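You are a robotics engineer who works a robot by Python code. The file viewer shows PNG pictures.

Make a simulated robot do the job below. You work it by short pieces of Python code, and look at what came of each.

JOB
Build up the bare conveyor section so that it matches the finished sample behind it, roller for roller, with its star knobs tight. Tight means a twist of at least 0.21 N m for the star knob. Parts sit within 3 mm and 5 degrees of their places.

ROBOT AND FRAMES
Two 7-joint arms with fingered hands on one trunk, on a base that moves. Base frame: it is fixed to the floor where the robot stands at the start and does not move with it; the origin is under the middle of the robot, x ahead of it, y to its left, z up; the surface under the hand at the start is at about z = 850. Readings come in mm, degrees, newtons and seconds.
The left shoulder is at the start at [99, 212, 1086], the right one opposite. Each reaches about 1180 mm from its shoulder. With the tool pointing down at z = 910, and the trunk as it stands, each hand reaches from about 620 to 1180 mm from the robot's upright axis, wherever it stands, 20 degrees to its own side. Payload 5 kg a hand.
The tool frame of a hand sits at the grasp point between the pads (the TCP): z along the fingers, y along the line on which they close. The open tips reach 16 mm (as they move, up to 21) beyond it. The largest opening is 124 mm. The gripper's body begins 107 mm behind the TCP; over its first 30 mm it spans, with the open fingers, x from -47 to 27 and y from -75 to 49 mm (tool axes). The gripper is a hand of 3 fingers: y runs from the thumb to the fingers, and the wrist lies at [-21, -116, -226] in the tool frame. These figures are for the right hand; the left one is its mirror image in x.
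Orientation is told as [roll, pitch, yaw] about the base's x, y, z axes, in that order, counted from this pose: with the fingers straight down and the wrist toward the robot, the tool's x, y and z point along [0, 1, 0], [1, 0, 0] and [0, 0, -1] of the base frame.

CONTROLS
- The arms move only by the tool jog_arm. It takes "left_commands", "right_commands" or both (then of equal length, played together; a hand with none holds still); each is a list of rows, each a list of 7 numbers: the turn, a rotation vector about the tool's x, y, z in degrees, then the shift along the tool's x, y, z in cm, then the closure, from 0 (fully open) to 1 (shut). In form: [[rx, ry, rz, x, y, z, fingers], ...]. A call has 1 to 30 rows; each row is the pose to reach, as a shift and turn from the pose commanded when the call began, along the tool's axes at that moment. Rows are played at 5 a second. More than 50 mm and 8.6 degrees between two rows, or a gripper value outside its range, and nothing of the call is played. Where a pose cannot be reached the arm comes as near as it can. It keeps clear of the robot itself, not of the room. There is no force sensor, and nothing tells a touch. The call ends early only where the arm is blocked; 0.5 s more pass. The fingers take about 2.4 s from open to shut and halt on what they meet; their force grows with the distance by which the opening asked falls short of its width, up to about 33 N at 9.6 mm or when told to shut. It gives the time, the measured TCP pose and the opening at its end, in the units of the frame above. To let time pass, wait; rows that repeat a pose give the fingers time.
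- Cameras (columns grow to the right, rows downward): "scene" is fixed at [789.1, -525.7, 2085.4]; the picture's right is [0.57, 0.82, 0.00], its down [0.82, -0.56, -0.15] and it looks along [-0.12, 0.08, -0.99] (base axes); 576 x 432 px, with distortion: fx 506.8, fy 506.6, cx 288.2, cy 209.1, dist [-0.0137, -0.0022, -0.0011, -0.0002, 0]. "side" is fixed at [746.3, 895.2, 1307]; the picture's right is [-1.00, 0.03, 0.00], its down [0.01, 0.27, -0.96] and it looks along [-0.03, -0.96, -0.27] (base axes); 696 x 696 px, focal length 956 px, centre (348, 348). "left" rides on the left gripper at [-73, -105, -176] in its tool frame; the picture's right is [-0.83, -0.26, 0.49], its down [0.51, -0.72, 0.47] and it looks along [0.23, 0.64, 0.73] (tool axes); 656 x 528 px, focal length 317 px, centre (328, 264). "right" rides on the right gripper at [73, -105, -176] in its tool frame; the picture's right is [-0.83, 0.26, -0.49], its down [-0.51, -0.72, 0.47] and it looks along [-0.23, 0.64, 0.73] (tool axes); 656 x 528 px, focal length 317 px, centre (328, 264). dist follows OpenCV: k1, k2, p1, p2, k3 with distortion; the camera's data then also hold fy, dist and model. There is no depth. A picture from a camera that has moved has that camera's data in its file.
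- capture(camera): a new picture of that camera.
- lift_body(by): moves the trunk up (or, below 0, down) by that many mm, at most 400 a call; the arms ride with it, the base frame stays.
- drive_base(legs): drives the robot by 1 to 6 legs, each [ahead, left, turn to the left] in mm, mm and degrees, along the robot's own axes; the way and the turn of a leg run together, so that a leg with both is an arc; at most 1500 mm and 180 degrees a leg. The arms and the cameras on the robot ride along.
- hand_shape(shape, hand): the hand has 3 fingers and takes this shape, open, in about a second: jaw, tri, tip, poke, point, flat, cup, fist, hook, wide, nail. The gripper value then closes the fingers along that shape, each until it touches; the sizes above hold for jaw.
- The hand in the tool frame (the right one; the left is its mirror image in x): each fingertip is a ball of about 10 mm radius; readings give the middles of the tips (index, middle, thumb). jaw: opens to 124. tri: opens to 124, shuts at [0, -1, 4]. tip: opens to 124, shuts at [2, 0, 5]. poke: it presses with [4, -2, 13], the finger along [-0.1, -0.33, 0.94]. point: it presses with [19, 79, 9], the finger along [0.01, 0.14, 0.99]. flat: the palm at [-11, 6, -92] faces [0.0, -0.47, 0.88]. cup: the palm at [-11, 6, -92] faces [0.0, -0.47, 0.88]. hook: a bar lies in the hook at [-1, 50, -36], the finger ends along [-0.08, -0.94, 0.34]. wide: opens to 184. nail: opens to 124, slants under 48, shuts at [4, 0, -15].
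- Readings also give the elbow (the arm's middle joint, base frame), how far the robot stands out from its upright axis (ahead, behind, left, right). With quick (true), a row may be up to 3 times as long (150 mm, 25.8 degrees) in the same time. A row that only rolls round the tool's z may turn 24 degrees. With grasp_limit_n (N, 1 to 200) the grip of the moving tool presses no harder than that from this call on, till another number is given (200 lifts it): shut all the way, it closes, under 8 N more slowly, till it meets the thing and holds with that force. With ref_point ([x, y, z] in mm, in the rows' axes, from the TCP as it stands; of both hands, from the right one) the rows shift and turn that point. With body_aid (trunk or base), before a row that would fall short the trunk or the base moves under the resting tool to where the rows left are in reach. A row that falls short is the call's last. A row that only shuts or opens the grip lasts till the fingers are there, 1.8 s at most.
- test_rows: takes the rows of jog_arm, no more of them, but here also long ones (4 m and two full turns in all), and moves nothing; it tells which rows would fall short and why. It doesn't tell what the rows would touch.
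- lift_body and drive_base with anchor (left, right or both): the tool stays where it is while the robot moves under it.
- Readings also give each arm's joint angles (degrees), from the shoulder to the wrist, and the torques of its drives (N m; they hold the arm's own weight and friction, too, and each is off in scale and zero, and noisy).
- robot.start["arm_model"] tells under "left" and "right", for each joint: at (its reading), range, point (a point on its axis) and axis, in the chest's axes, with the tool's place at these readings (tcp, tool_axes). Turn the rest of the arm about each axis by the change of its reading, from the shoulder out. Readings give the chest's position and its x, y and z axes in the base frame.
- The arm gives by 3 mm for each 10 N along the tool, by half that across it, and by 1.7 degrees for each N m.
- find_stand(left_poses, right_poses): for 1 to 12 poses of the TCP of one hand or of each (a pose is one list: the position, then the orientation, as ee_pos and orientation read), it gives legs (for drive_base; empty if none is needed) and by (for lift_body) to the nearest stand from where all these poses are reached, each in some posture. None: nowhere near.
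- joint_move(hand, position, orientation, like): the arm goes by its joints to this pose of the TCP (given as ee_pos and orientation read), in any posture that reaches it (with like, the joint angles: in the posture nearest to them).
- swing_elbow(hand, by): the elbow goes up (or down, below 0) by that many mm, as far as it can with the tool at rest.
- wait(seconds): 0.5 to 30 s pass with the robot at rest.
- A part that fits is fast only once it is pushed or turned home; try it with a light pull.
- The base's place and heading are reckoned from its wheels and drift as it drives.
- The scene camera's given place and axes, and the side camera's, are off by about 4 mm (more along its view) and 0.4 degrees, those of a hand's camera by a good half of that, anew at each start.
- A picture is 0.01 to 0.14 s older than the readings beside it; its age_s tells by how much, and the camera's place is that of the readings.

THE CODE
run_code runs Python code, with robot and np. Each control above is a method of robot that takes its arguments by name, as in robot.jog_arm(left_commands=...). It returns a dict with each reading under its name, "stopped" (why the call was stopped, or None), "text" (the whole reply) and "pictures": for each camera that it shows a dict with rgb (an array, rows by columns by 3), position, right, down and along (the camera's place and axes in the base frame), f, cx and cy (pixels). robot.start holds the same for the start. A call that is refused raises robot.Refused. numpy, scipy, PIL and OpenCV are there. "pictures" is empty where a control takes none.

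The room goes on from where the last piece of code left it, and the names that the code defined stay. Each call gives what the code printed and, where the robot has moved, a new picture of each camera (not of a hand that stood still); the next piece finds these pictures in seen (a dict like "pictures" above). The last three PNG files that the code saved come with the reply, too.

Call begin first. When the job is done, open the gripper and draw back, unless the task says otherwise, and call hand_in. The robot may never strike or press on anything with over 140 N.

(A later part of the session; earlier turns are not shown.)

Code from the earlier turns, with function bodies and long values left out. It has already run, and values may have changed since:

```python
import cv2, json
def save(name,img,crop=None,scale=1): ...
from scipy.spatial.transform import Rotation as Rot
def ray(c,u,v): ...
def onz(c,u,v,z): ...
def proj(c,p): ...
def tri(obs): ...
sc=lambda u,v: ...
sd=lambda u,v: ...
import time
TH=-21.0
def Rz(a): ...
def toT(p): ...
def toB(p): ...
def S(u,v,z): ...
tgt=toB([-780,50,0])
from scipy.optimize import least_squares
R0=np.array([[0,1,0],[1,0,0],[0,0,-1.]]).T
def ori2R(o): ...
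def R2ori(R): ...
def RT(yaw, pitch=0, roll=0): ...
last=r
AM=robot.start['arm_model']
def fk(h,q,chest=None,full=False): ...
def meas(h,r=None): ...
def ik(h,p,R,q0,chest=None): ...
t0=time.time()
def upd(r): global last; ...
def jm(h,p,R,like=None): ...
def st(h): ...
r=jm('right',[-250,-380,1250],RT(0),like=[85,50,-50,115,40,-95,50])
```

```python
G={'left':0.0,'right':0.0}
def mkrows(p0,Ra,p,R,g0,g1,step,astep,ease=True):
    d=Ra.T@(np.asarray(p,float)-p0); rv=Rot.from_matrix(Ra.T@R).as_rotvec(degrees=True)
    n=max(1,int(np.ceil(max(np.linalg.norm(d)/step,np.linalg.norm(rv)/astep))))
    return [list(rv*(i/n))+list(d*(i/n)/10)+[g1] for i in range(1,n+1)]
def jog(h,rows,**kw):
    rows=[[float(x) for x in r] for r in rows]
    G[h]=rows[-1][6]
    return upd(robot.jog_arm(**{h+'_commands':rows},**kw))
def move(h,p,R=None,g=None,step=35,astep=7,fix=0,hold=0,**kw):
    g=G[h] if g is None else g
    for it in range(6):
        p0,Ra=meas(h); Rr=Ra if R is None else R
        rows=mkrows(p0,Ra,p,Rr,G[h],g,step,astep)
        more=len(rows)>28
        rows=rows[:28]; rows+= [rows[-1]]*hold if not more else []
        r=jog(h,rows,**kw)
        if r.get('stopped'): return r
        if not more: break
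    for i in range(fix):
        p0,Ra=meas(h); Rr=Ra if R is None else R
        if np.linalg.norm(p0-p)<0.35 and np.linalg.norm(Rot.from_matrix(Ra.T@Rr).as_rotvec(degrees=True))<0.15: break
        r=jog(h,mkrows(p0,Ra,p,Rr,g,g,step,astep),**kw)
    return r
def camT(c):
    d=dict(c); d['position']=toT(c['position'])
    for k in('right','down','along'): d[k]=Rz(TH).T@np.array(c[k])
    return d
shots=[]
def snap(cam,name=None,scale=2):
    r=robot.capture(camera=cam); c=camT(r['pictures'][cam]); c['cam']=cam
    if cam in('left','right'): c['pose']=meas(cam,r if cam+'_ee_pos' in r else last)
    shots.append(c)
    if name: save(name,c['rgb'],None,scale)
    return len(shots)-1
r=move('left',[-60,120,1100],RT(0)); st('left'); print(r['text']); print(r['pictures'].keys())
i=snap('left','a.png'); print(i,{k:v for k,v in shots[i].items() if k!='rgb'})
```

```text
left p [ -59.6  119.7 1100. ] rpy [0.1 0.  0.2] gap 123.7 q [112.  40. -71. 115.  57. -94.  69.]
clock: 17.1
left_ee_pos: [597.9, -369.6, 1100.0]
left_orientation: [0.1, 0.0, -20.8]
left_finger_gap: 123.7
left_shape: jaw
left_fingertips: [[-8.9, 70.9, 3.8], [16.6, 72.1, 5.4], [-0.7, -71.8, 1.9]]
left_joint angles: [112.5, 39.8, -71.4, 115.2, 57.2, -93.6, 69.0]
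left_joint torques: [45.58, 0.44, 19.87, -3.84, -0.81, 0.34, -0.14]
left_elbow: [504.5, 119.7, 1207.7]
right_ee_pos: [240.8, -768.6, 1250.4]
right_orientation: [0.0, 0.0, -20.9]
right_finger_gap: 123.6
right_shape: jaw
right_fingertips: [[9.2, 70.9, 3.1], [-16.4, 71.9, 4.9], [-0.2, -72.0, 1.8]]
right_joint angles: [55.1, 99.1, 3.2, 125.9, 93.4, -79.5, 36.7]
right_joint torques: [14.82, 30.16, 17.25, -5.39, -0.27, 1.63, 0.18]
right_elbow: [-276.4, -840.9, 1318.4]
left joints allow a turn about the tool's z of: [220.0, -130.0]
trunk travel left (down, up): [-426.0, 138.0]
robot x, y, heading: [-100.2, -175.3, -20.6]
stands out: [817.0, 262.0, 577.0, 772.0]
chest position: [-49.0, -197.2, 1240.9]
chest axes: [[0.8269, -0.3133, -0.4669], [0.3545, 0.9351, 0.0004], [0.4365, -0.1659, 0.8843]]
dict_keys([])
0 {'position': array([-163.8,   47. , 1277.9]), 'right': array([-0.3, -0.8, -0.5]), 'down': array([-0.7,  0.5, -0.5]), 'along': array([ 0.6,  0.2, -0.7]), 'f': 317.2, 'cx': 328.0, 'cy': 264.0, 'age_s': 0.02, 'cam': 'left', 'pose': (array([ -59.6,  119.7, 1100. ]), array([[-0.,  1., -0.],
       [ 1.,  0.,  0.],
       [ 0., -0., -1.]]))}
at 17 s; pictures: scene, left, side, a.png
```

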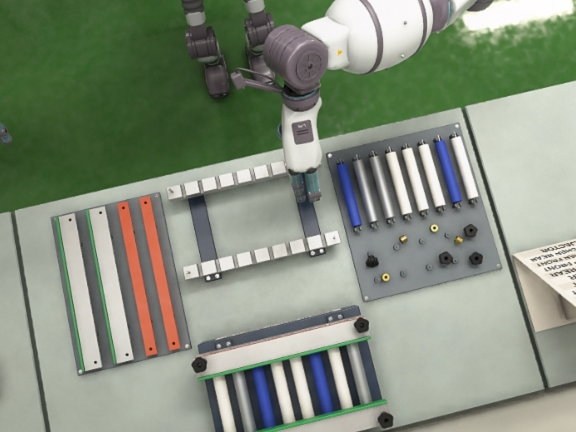

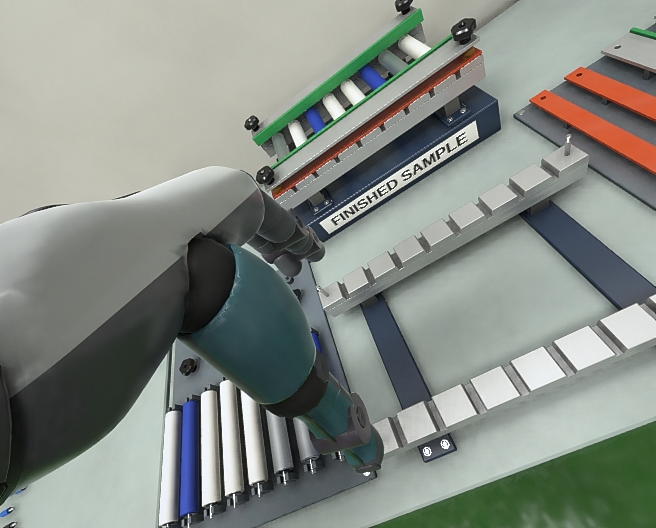

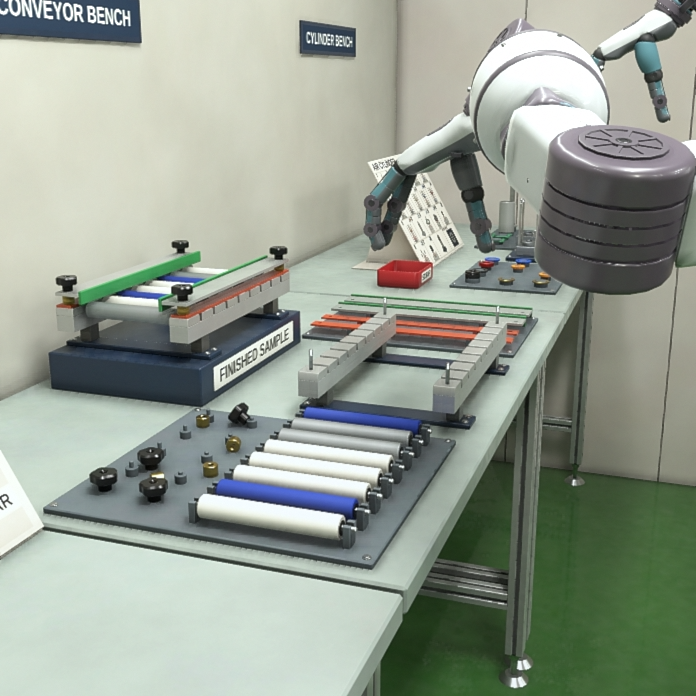

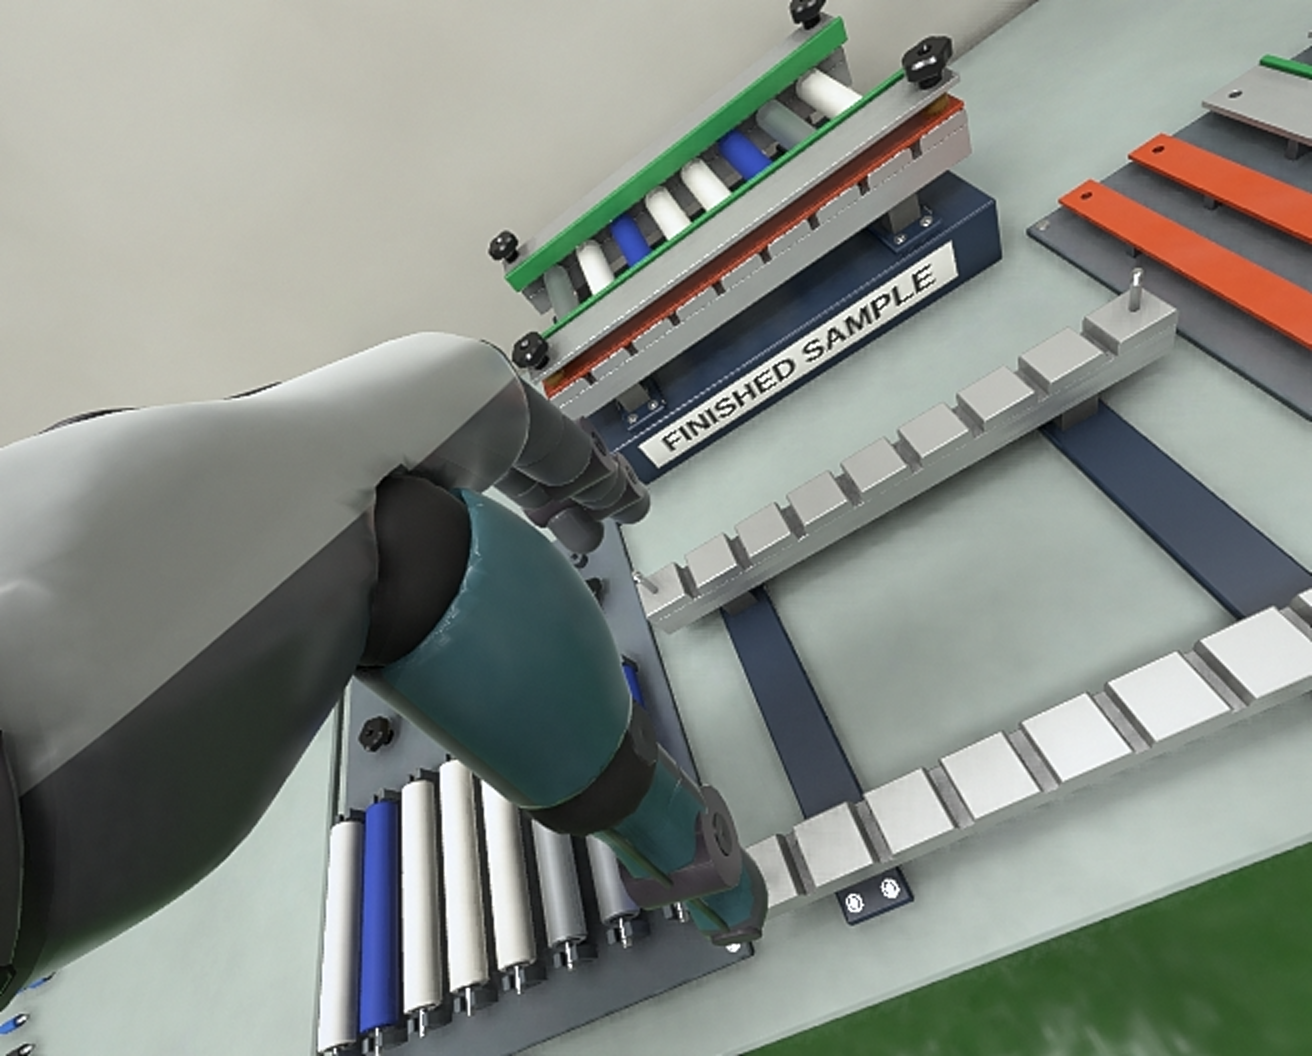

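```python
def sheet(name,ids,cols=2,scale=1):
    ims=[cv2.resize(shots[i]['rgb'],(656,528)) if shots[i]['rgb'].shape[1]!=656 else shots[i]['rgb'].copy() for i in ids]
    for im,i in zip(ims,ids): cv2.putText(im,str(i),(5,25),0,0.8,(255,0,0),2)
    while len(ims)%cols: ims.append(np.zeros_like(ims[0]))
    save(name,np.vstack([np.hstack(ims[j:j+cols]) for j in range(0,len(ims),cols)]),None,scale)
ids=[]
for p,y in [((-100,260,1030),0),((20,240,1030),0),((-80,0,1030),0),((40,-60,1030),-20),((30,0,1030),-60),((100,60,1040),-90),((60,200,1030),-90),((0,120,1030),-130)]:
    r=move('left',p,RT(y)); st('left')
    if r.get('stopped'): break
    robot.wait(seconds=0.5); ids.append(snap('left'))
sheet('a.png',ids[:4]); sheet('b.png',ids[4:])
```

```text
left p [ -99.5  261.5 1030.1] rpy [-0.1 -0.3 -0.5] gap 123.7 q [105.  59. -71. 124.  56. -82.  63.]
left p [  19.8  241.2 1029.1] rpy [0.  0.3 0.1] gap 123.7 q [106.  48. -72. 106.  55. -79.  56.]
left p [ -76.9   -1.  1029.9] rpy [0.1 0.1 0.2] gap 123.7 q [109.  27. -77. 113.  49. -96.  79.]
left p [  40.   -62.  1032.1] rpy [ -0.2  -0.1 -20.1] gap 123.8 q [110.  20. -76.  91.  55. -76.  50.]
left p [  27.6   -0.5 1028.8] rpy [  0.1  -0.1 -60.2] gap 123.8 q [107.  28. -71.  88.  82. -66.  -3.]
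left p [ 100.4   62.5 1038.7] rpy [  0.1   0.  -89.9] gap 123.8 q [108.  20. -65.  60. 101. -82. -54.]
left p [  58.9  199.6 1031.5] rpy [ -0.   -0.2 -89.8] gap 123.8 q [105.  35. -64.  71. 105. -84. -56.]
left p [   0.3  119.  1029.9] rpy [  -0.2   -0.1 -130.1] gap 123.8 q [ 106.   25.  -65.   68.  110. -102.  -82.]
at 34 s; pictures: scene, left, side, a.png, b.png
```

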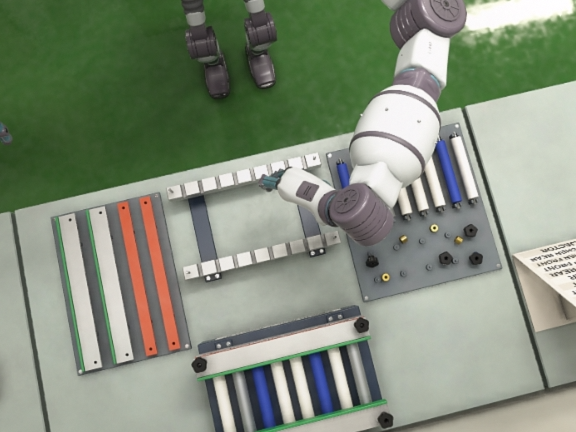

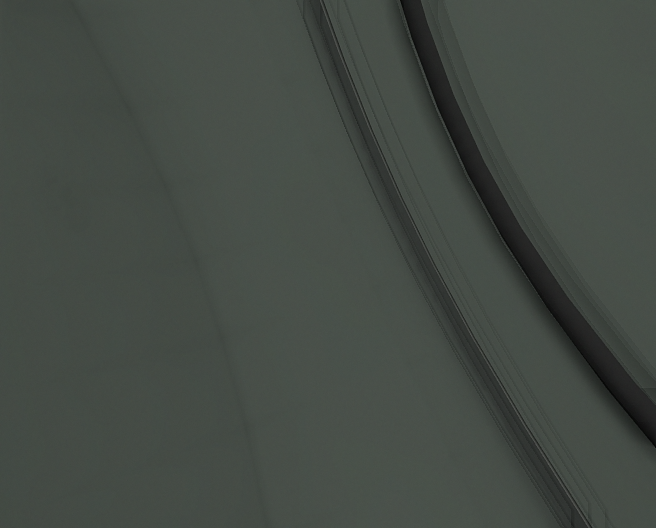

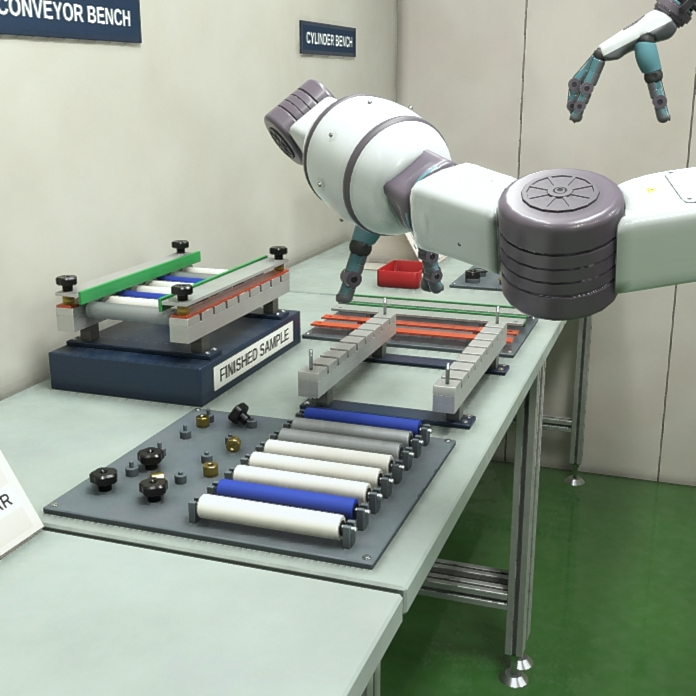

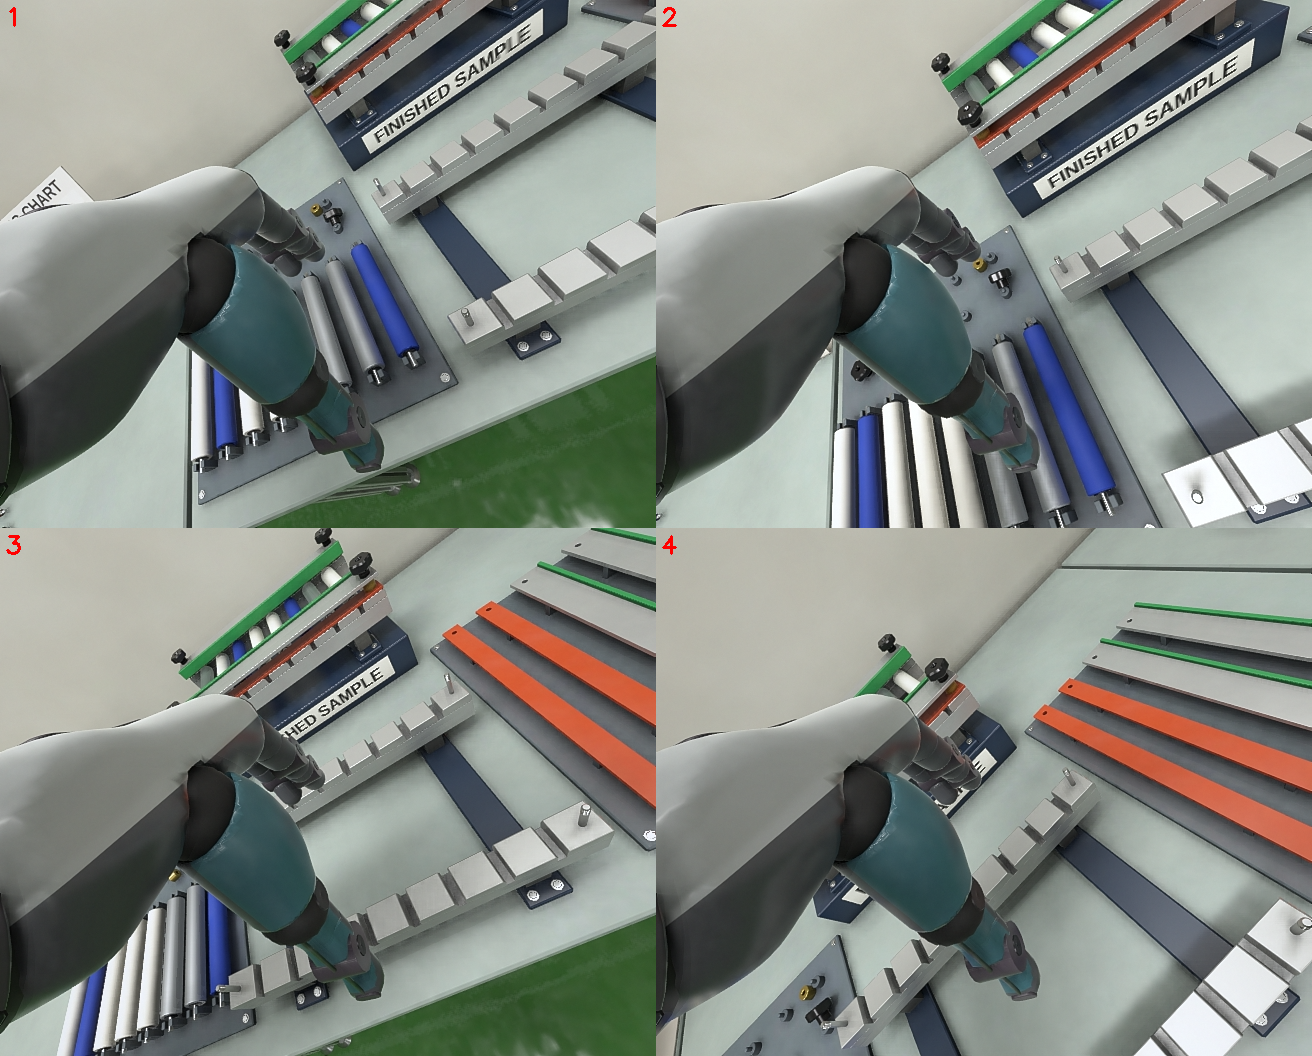

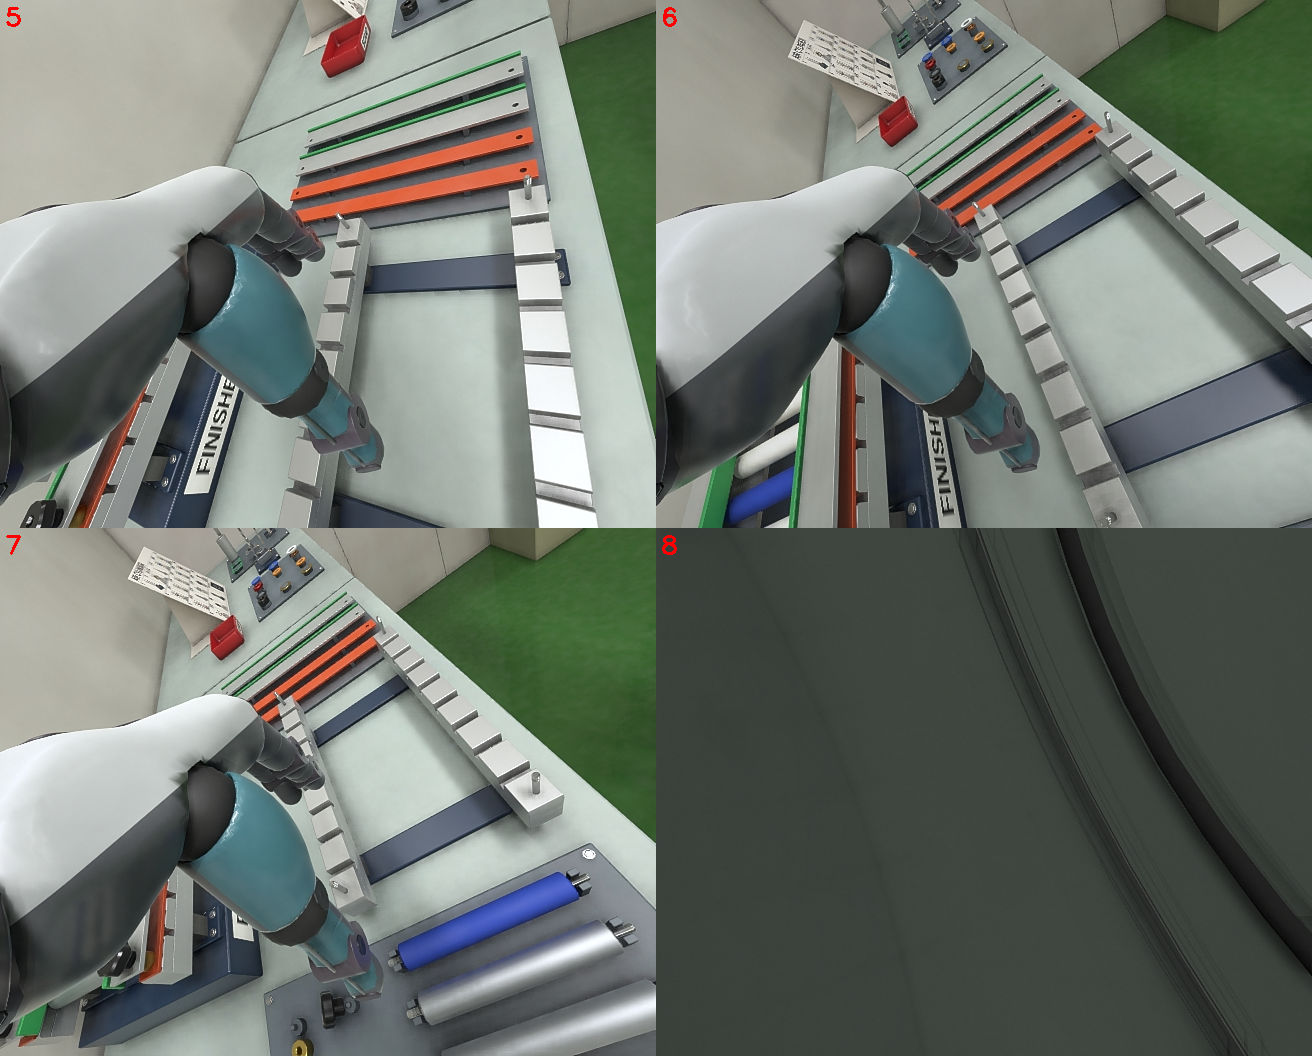

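```python
ids=[]
for p,y in [((20,330,1010),-80),((120,420,990),-70),((190,300,980),-60),((170,480,970),0),((170,360,970),0),((-40,470,980),0),((60,330,1000),50),((0,130,1030),45)]:
    r=move('left',p,RT(y)); st('left')
    if r.get('stopped'): break
    upd(robot.wait(seconds=0.5)); ids.append(snap('left'))
sheet('a.png',ids[:4]); sheet('b.png',ids[4:])
```

```text
left p [  20.2  330.6 1010.3] rpy [ -0.1   0.1 -79.8] gap 123.8 q [100.  49. -61.  80. 105. -81. -53.]
left p [119.5 419.  990.3] rpy [  0.1   0.  -69.8] gap 123.8 q [104.  42. -61.  54. 102. -81. -62.]
left p [190.2 298.4 980.3] rpy [ -0.2  -0.1 -60.2] gap 123.8 q [106.  30. -63.  47.  96. -73. -50.]
left p [169.5 479.2 970.6] rpy [ 0.3 -0.1 -0.1] gap 123.8 q [106.  49. -73.  69.  67. -59.  21.]
left p [169.6 361.  971.3] rpy [ 0.2 -0.1 -0.1] gap 123.8 q [106.  44. -74.  76.  60. -63.  34.]
left p [-39.3 471.3 979.6] rpy [-0.  -0.2 -0. ] gap 123.8 q [ 99.  73. -71. 108.  63. -62.  39.]
left p [ 60.6 330.  999. ] rpy [-0.1  0.4 50. ] gap 123.8 q [ 106.   43.  -74.   94.   45. -102.   92.]
left p [   2.3  128.1 1030.8] rpy [ 0.1 -0.6 45.3] gap 123.8 q [ 122.   29.  -93.  100.   59. -104.  112.]
at 54 s; pictures: scene, left, side, a.png, b.png
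```

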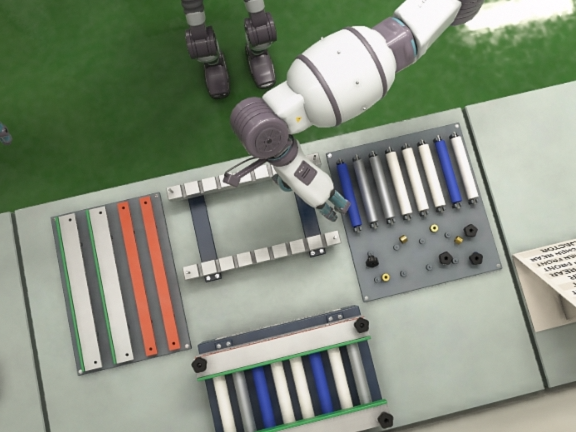

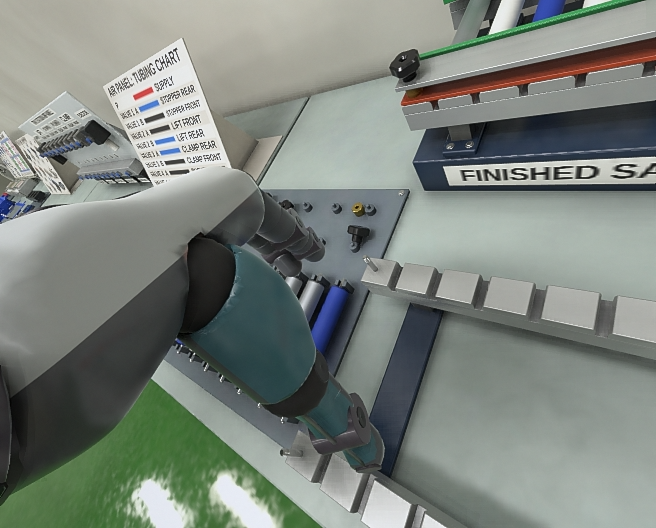

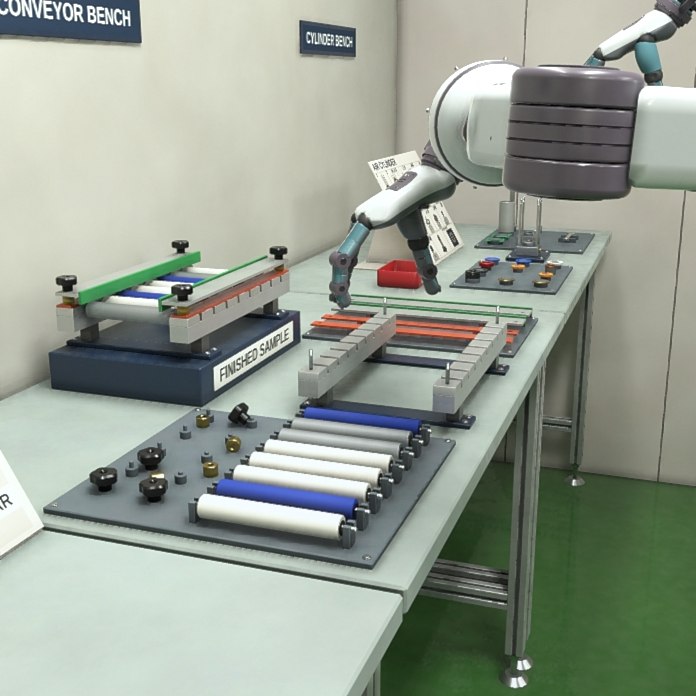

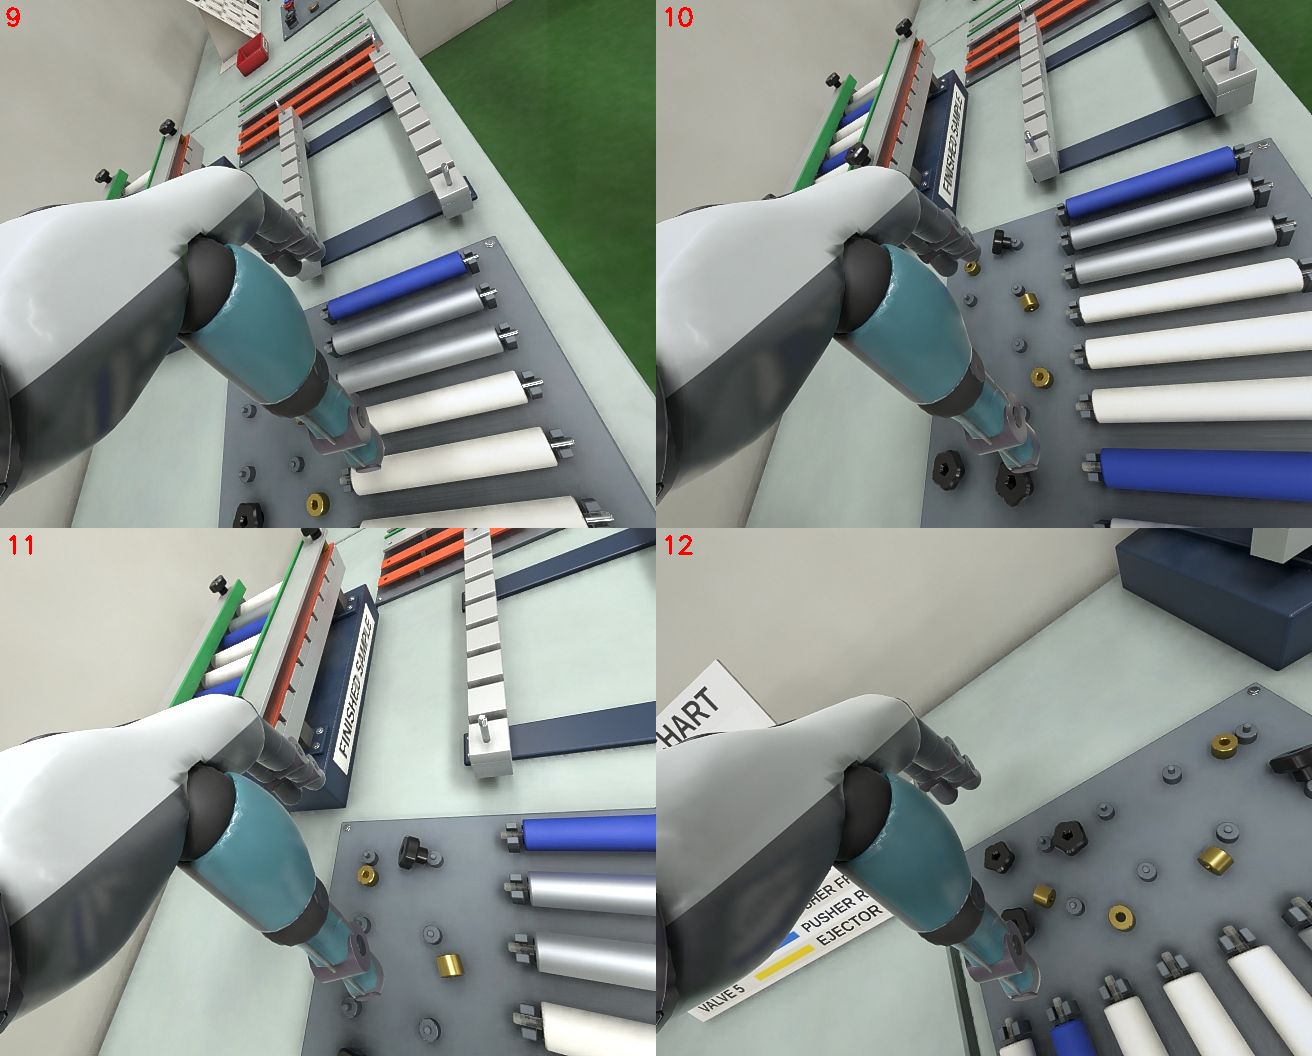

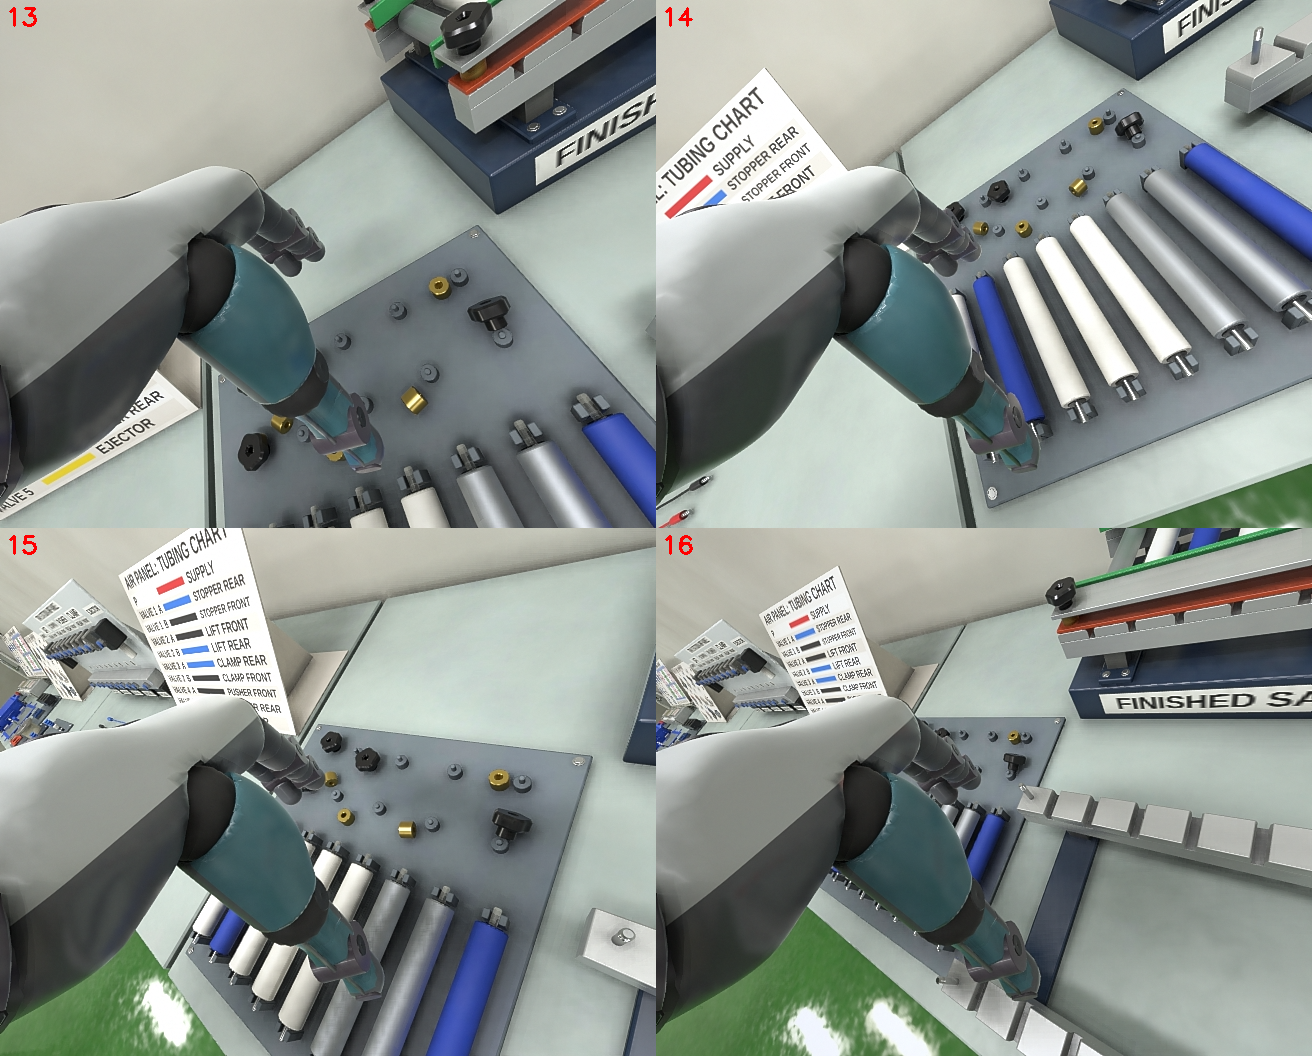

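```python
r=move('left',(-40,400,1100),RT(-30)); st('left')
ids=[]
for p,y in [((-80,-420,1020),0),((120,-420,1000),0),((-90,-250,1020),0),((20,-220,1020),0),((-60,20,1030),10),((40,-80,1030),60),((80,-330,1000),80),((100,-400,1000),40)]:
    r=move('right',p,RT(y)); st('right')
    if r.get('stopped'): break
    upd(robot.wait(seconds=0.5)); ids.append(snap('right'))
sheet('a.png',ids[:4]); sheet('b.png',ids[4:])
```

```text
left p [ -42.2  401.5 1099.8] rpy [  0.   -0.1 -30.3] gap 123.8 q [121.  69. -84. 104.  91. -62.   5.]
right p [ -79.3 -421.7 1019.4] rpy [0.  0.2 0.1] gap 123.6 q [ -1. 112.  16. 110.  79. -39.  42.]
right p [ 121.2 -419.1  999.3] rpy [-0.2  0.  -0.1] gap 123.6 q [-31. 132.  34.  77. 104. -31.  24.]
right p [ -92.1 -250.6 1021.8] rpy [-0.1 -0.3 -0.1] gap 123.6 q [ -9. 128.  24. 122.  65. -41.  76.]
right p [  21.3 -218.6 1020.2] rpy [-0.1  0.5  0.3] gap 123.6 q [-23. 136.  36. 105.  75. -40.  66.]
right p [ -60.8   18.  1030.8] rpy [-0.2 -0.1  9.6] gap 123.6 q [-39. 144.  65. 115.  64. -61.  79.]
right p [  40.   -76.6 1029.9] rpy [ 0.2 -0.2 60.3] gap 123.6 q [-52. 136.  76.  88. 112. -49. -23.]
right p [  81.3 -332.3  999.9] rpy [-0.1 -0.4 79.9] gap 123.6 q [-57. 132.  77.  58. 134. -74. -77.]
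right p [  99.4 -399.3 1000.2] rpy [-0.2  0.2 40. ] gap 123.6 q [-50. 124.  68.  68. 123. -50. -39.]
at 77 s; pictures: scene, right, left, side, a.png, b.png
```

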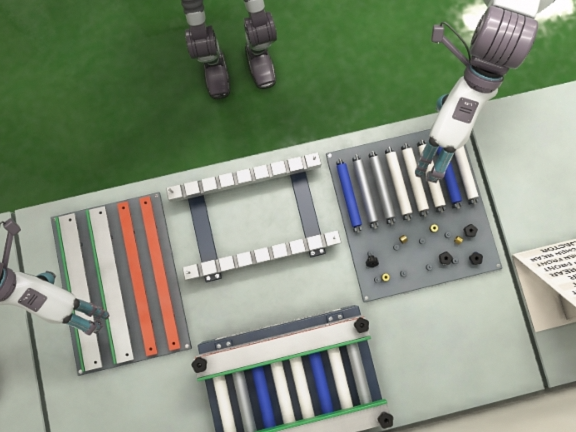

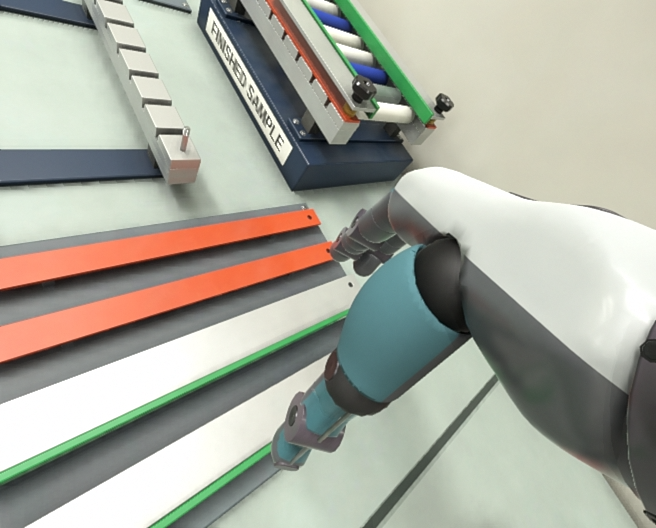

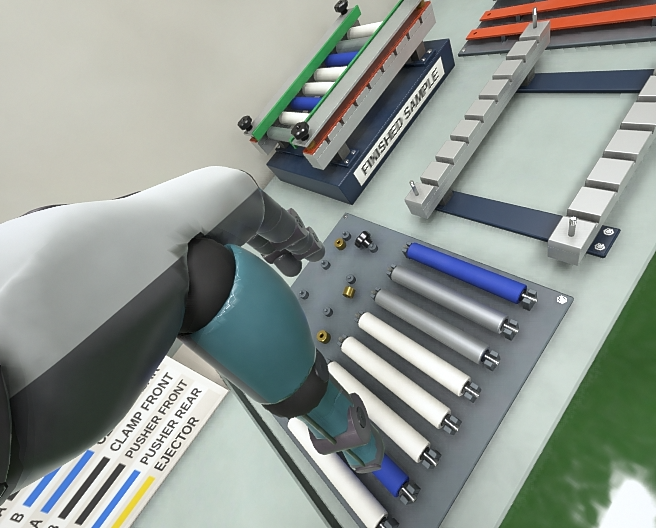

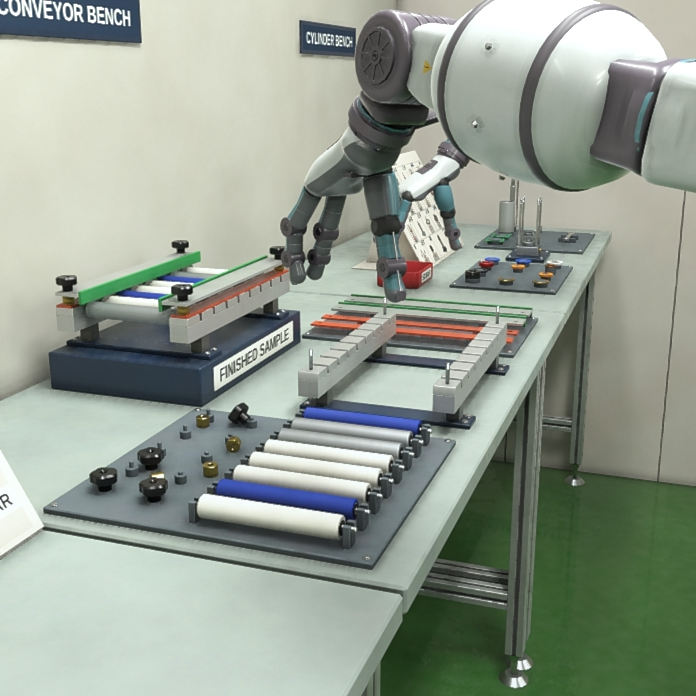

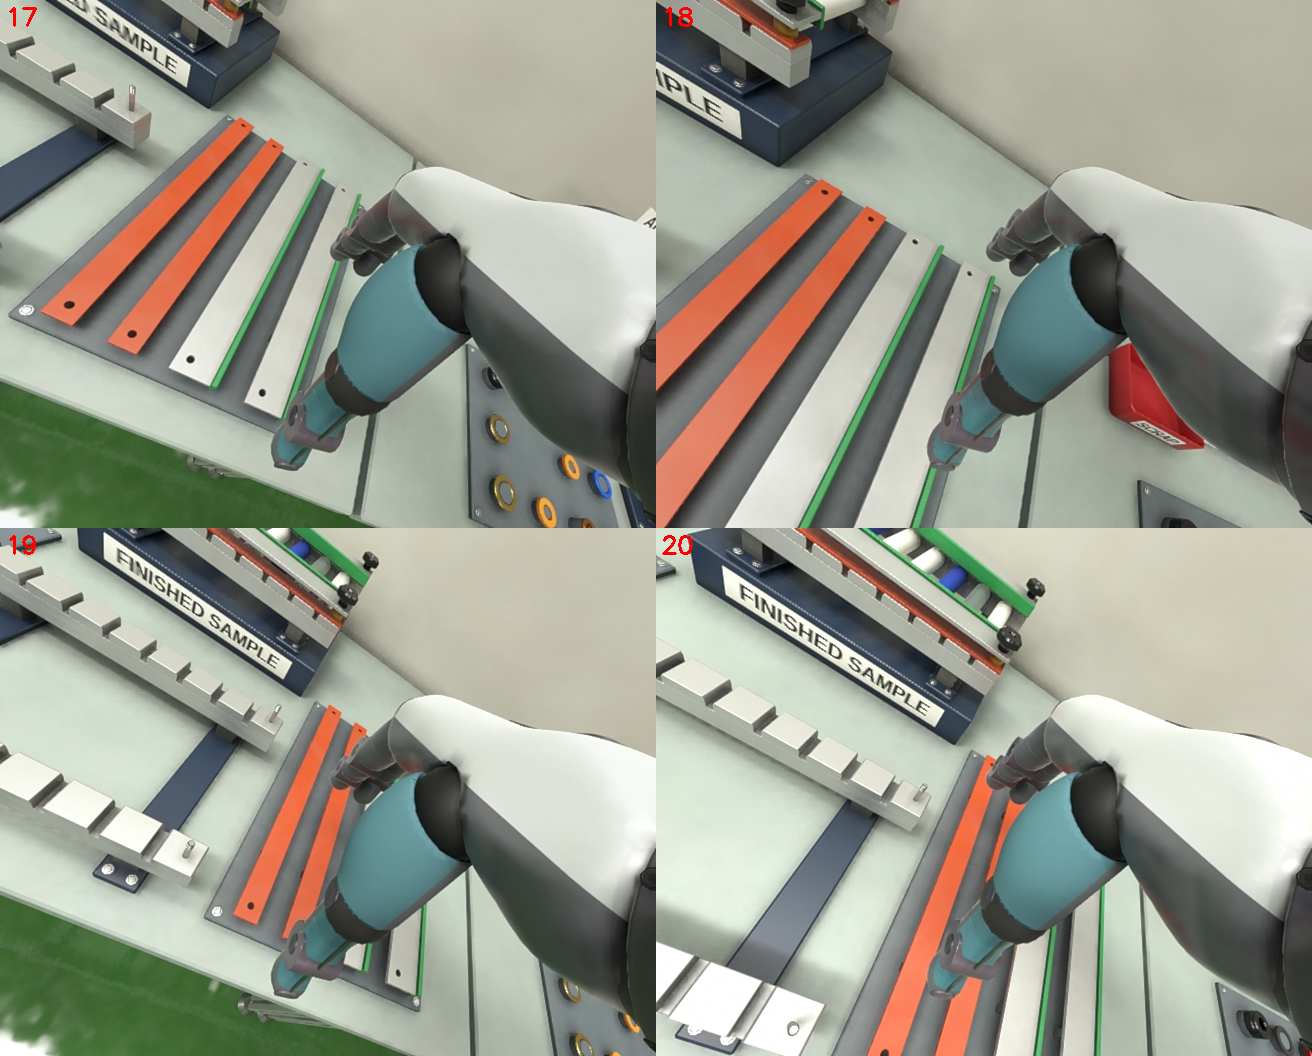

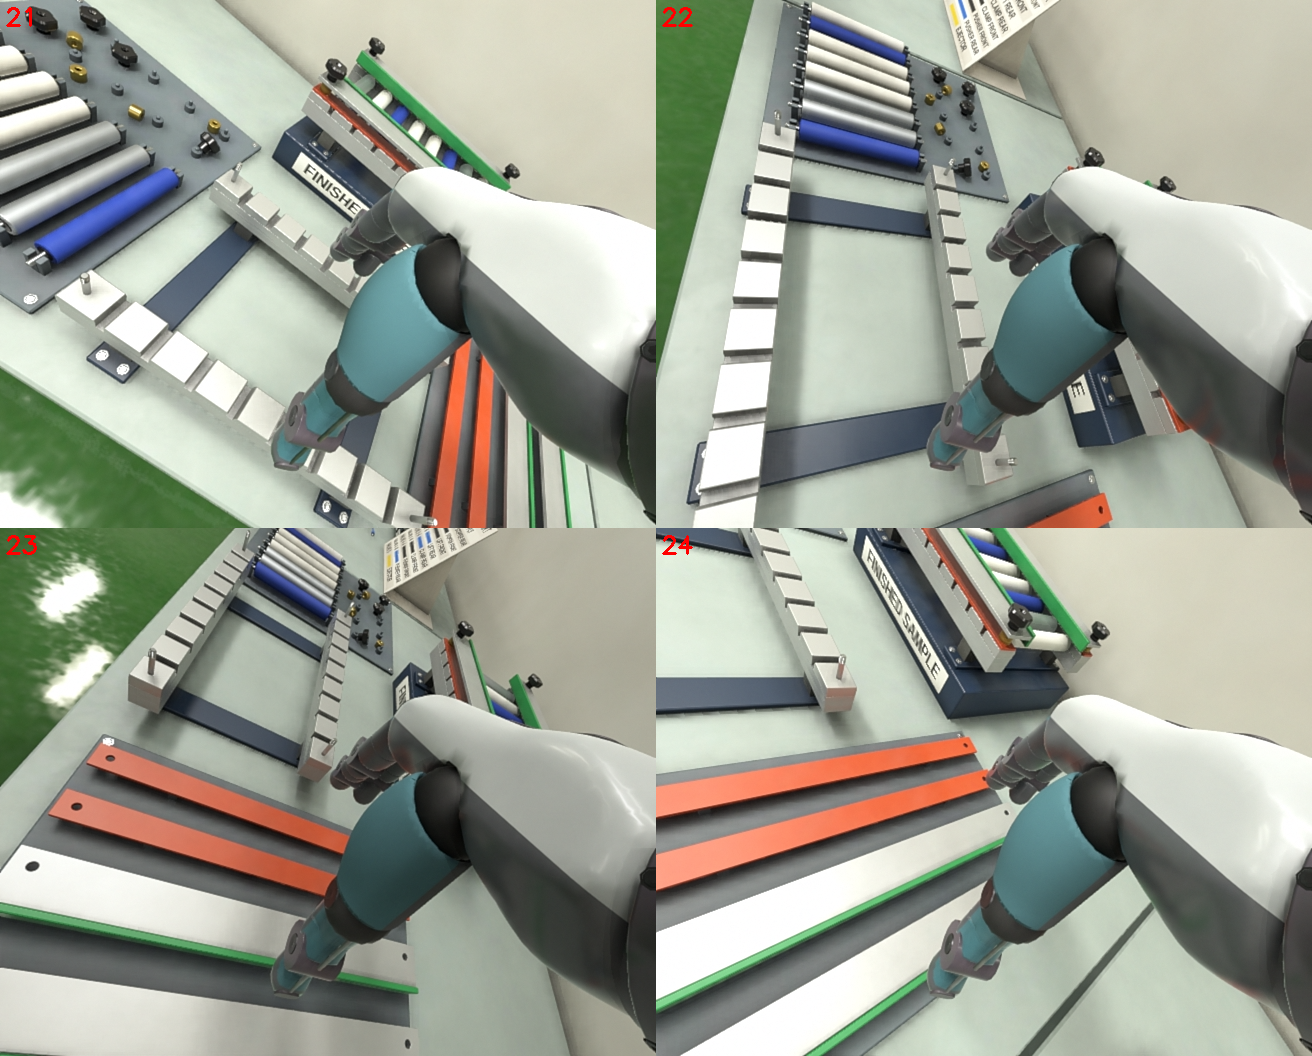

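```python
def ortho(c,u0,u1,v0,v1,z,s=3,grid=None):
    # image: up = +u, left = +v
    us=u1-(np.arange(int((u1-u0)*s))+.5)/s; vs=v1-(np.arange(int((v1-v0)*s))+.5)/s
    U,V=np.meshgrid(us,vs,indexing='ij'); Pp=np.stack([U,V,np.full_like(U,z)],-1)
    uv=proj(c,Pp).astype(np.float32)
    uv[((Pp-c['position'])@c['along'])<10]=-100
    im=cv2.remap(c['rgb'],uv[...,0],uv[...,1],cv2.INTER_CUBIC)
    if grid:
        for u in range(int(np.ceil(u0/grid))*grid,int(u1)+1,grid):
            y=int(round((u1-u)*s-.5)); cv2.line(im,(0,y),(8,y),(255,0,0),1); cv2.putText(im,str(u),(9,y+4),0,0.4,(255,0,0),1)
            for v in range(int(np.ceil(v0/grid))*grid,int(v1)+1,grid):
                cv2.drawMarker(im,(int(round((v1-v)*s-.5)),y),(255,0,0),cv2.MARKER_CROSS,5,1)
        for v in range(int(np.ceil(v0/grid))*grid,int(v1)+1,grid):
            x=int(round((v1-v)*s-.5)); cv2.putText(im,str(v),(x-10,12),0,0.4,(255,0,0),1)
    return im
save('a.png',np.vstack([ortho(shots[i],-130,-60,-200,200,921,3.5,20) for i in (0,3,7,21,22)]))
save('b.png',np.vstack([ortho(shots[i],60,130,-200,200,921,3.5,20) for i in (0,2,6,20,22)]))
```

```text
at 77 s; pictures: a.png, b.png
```

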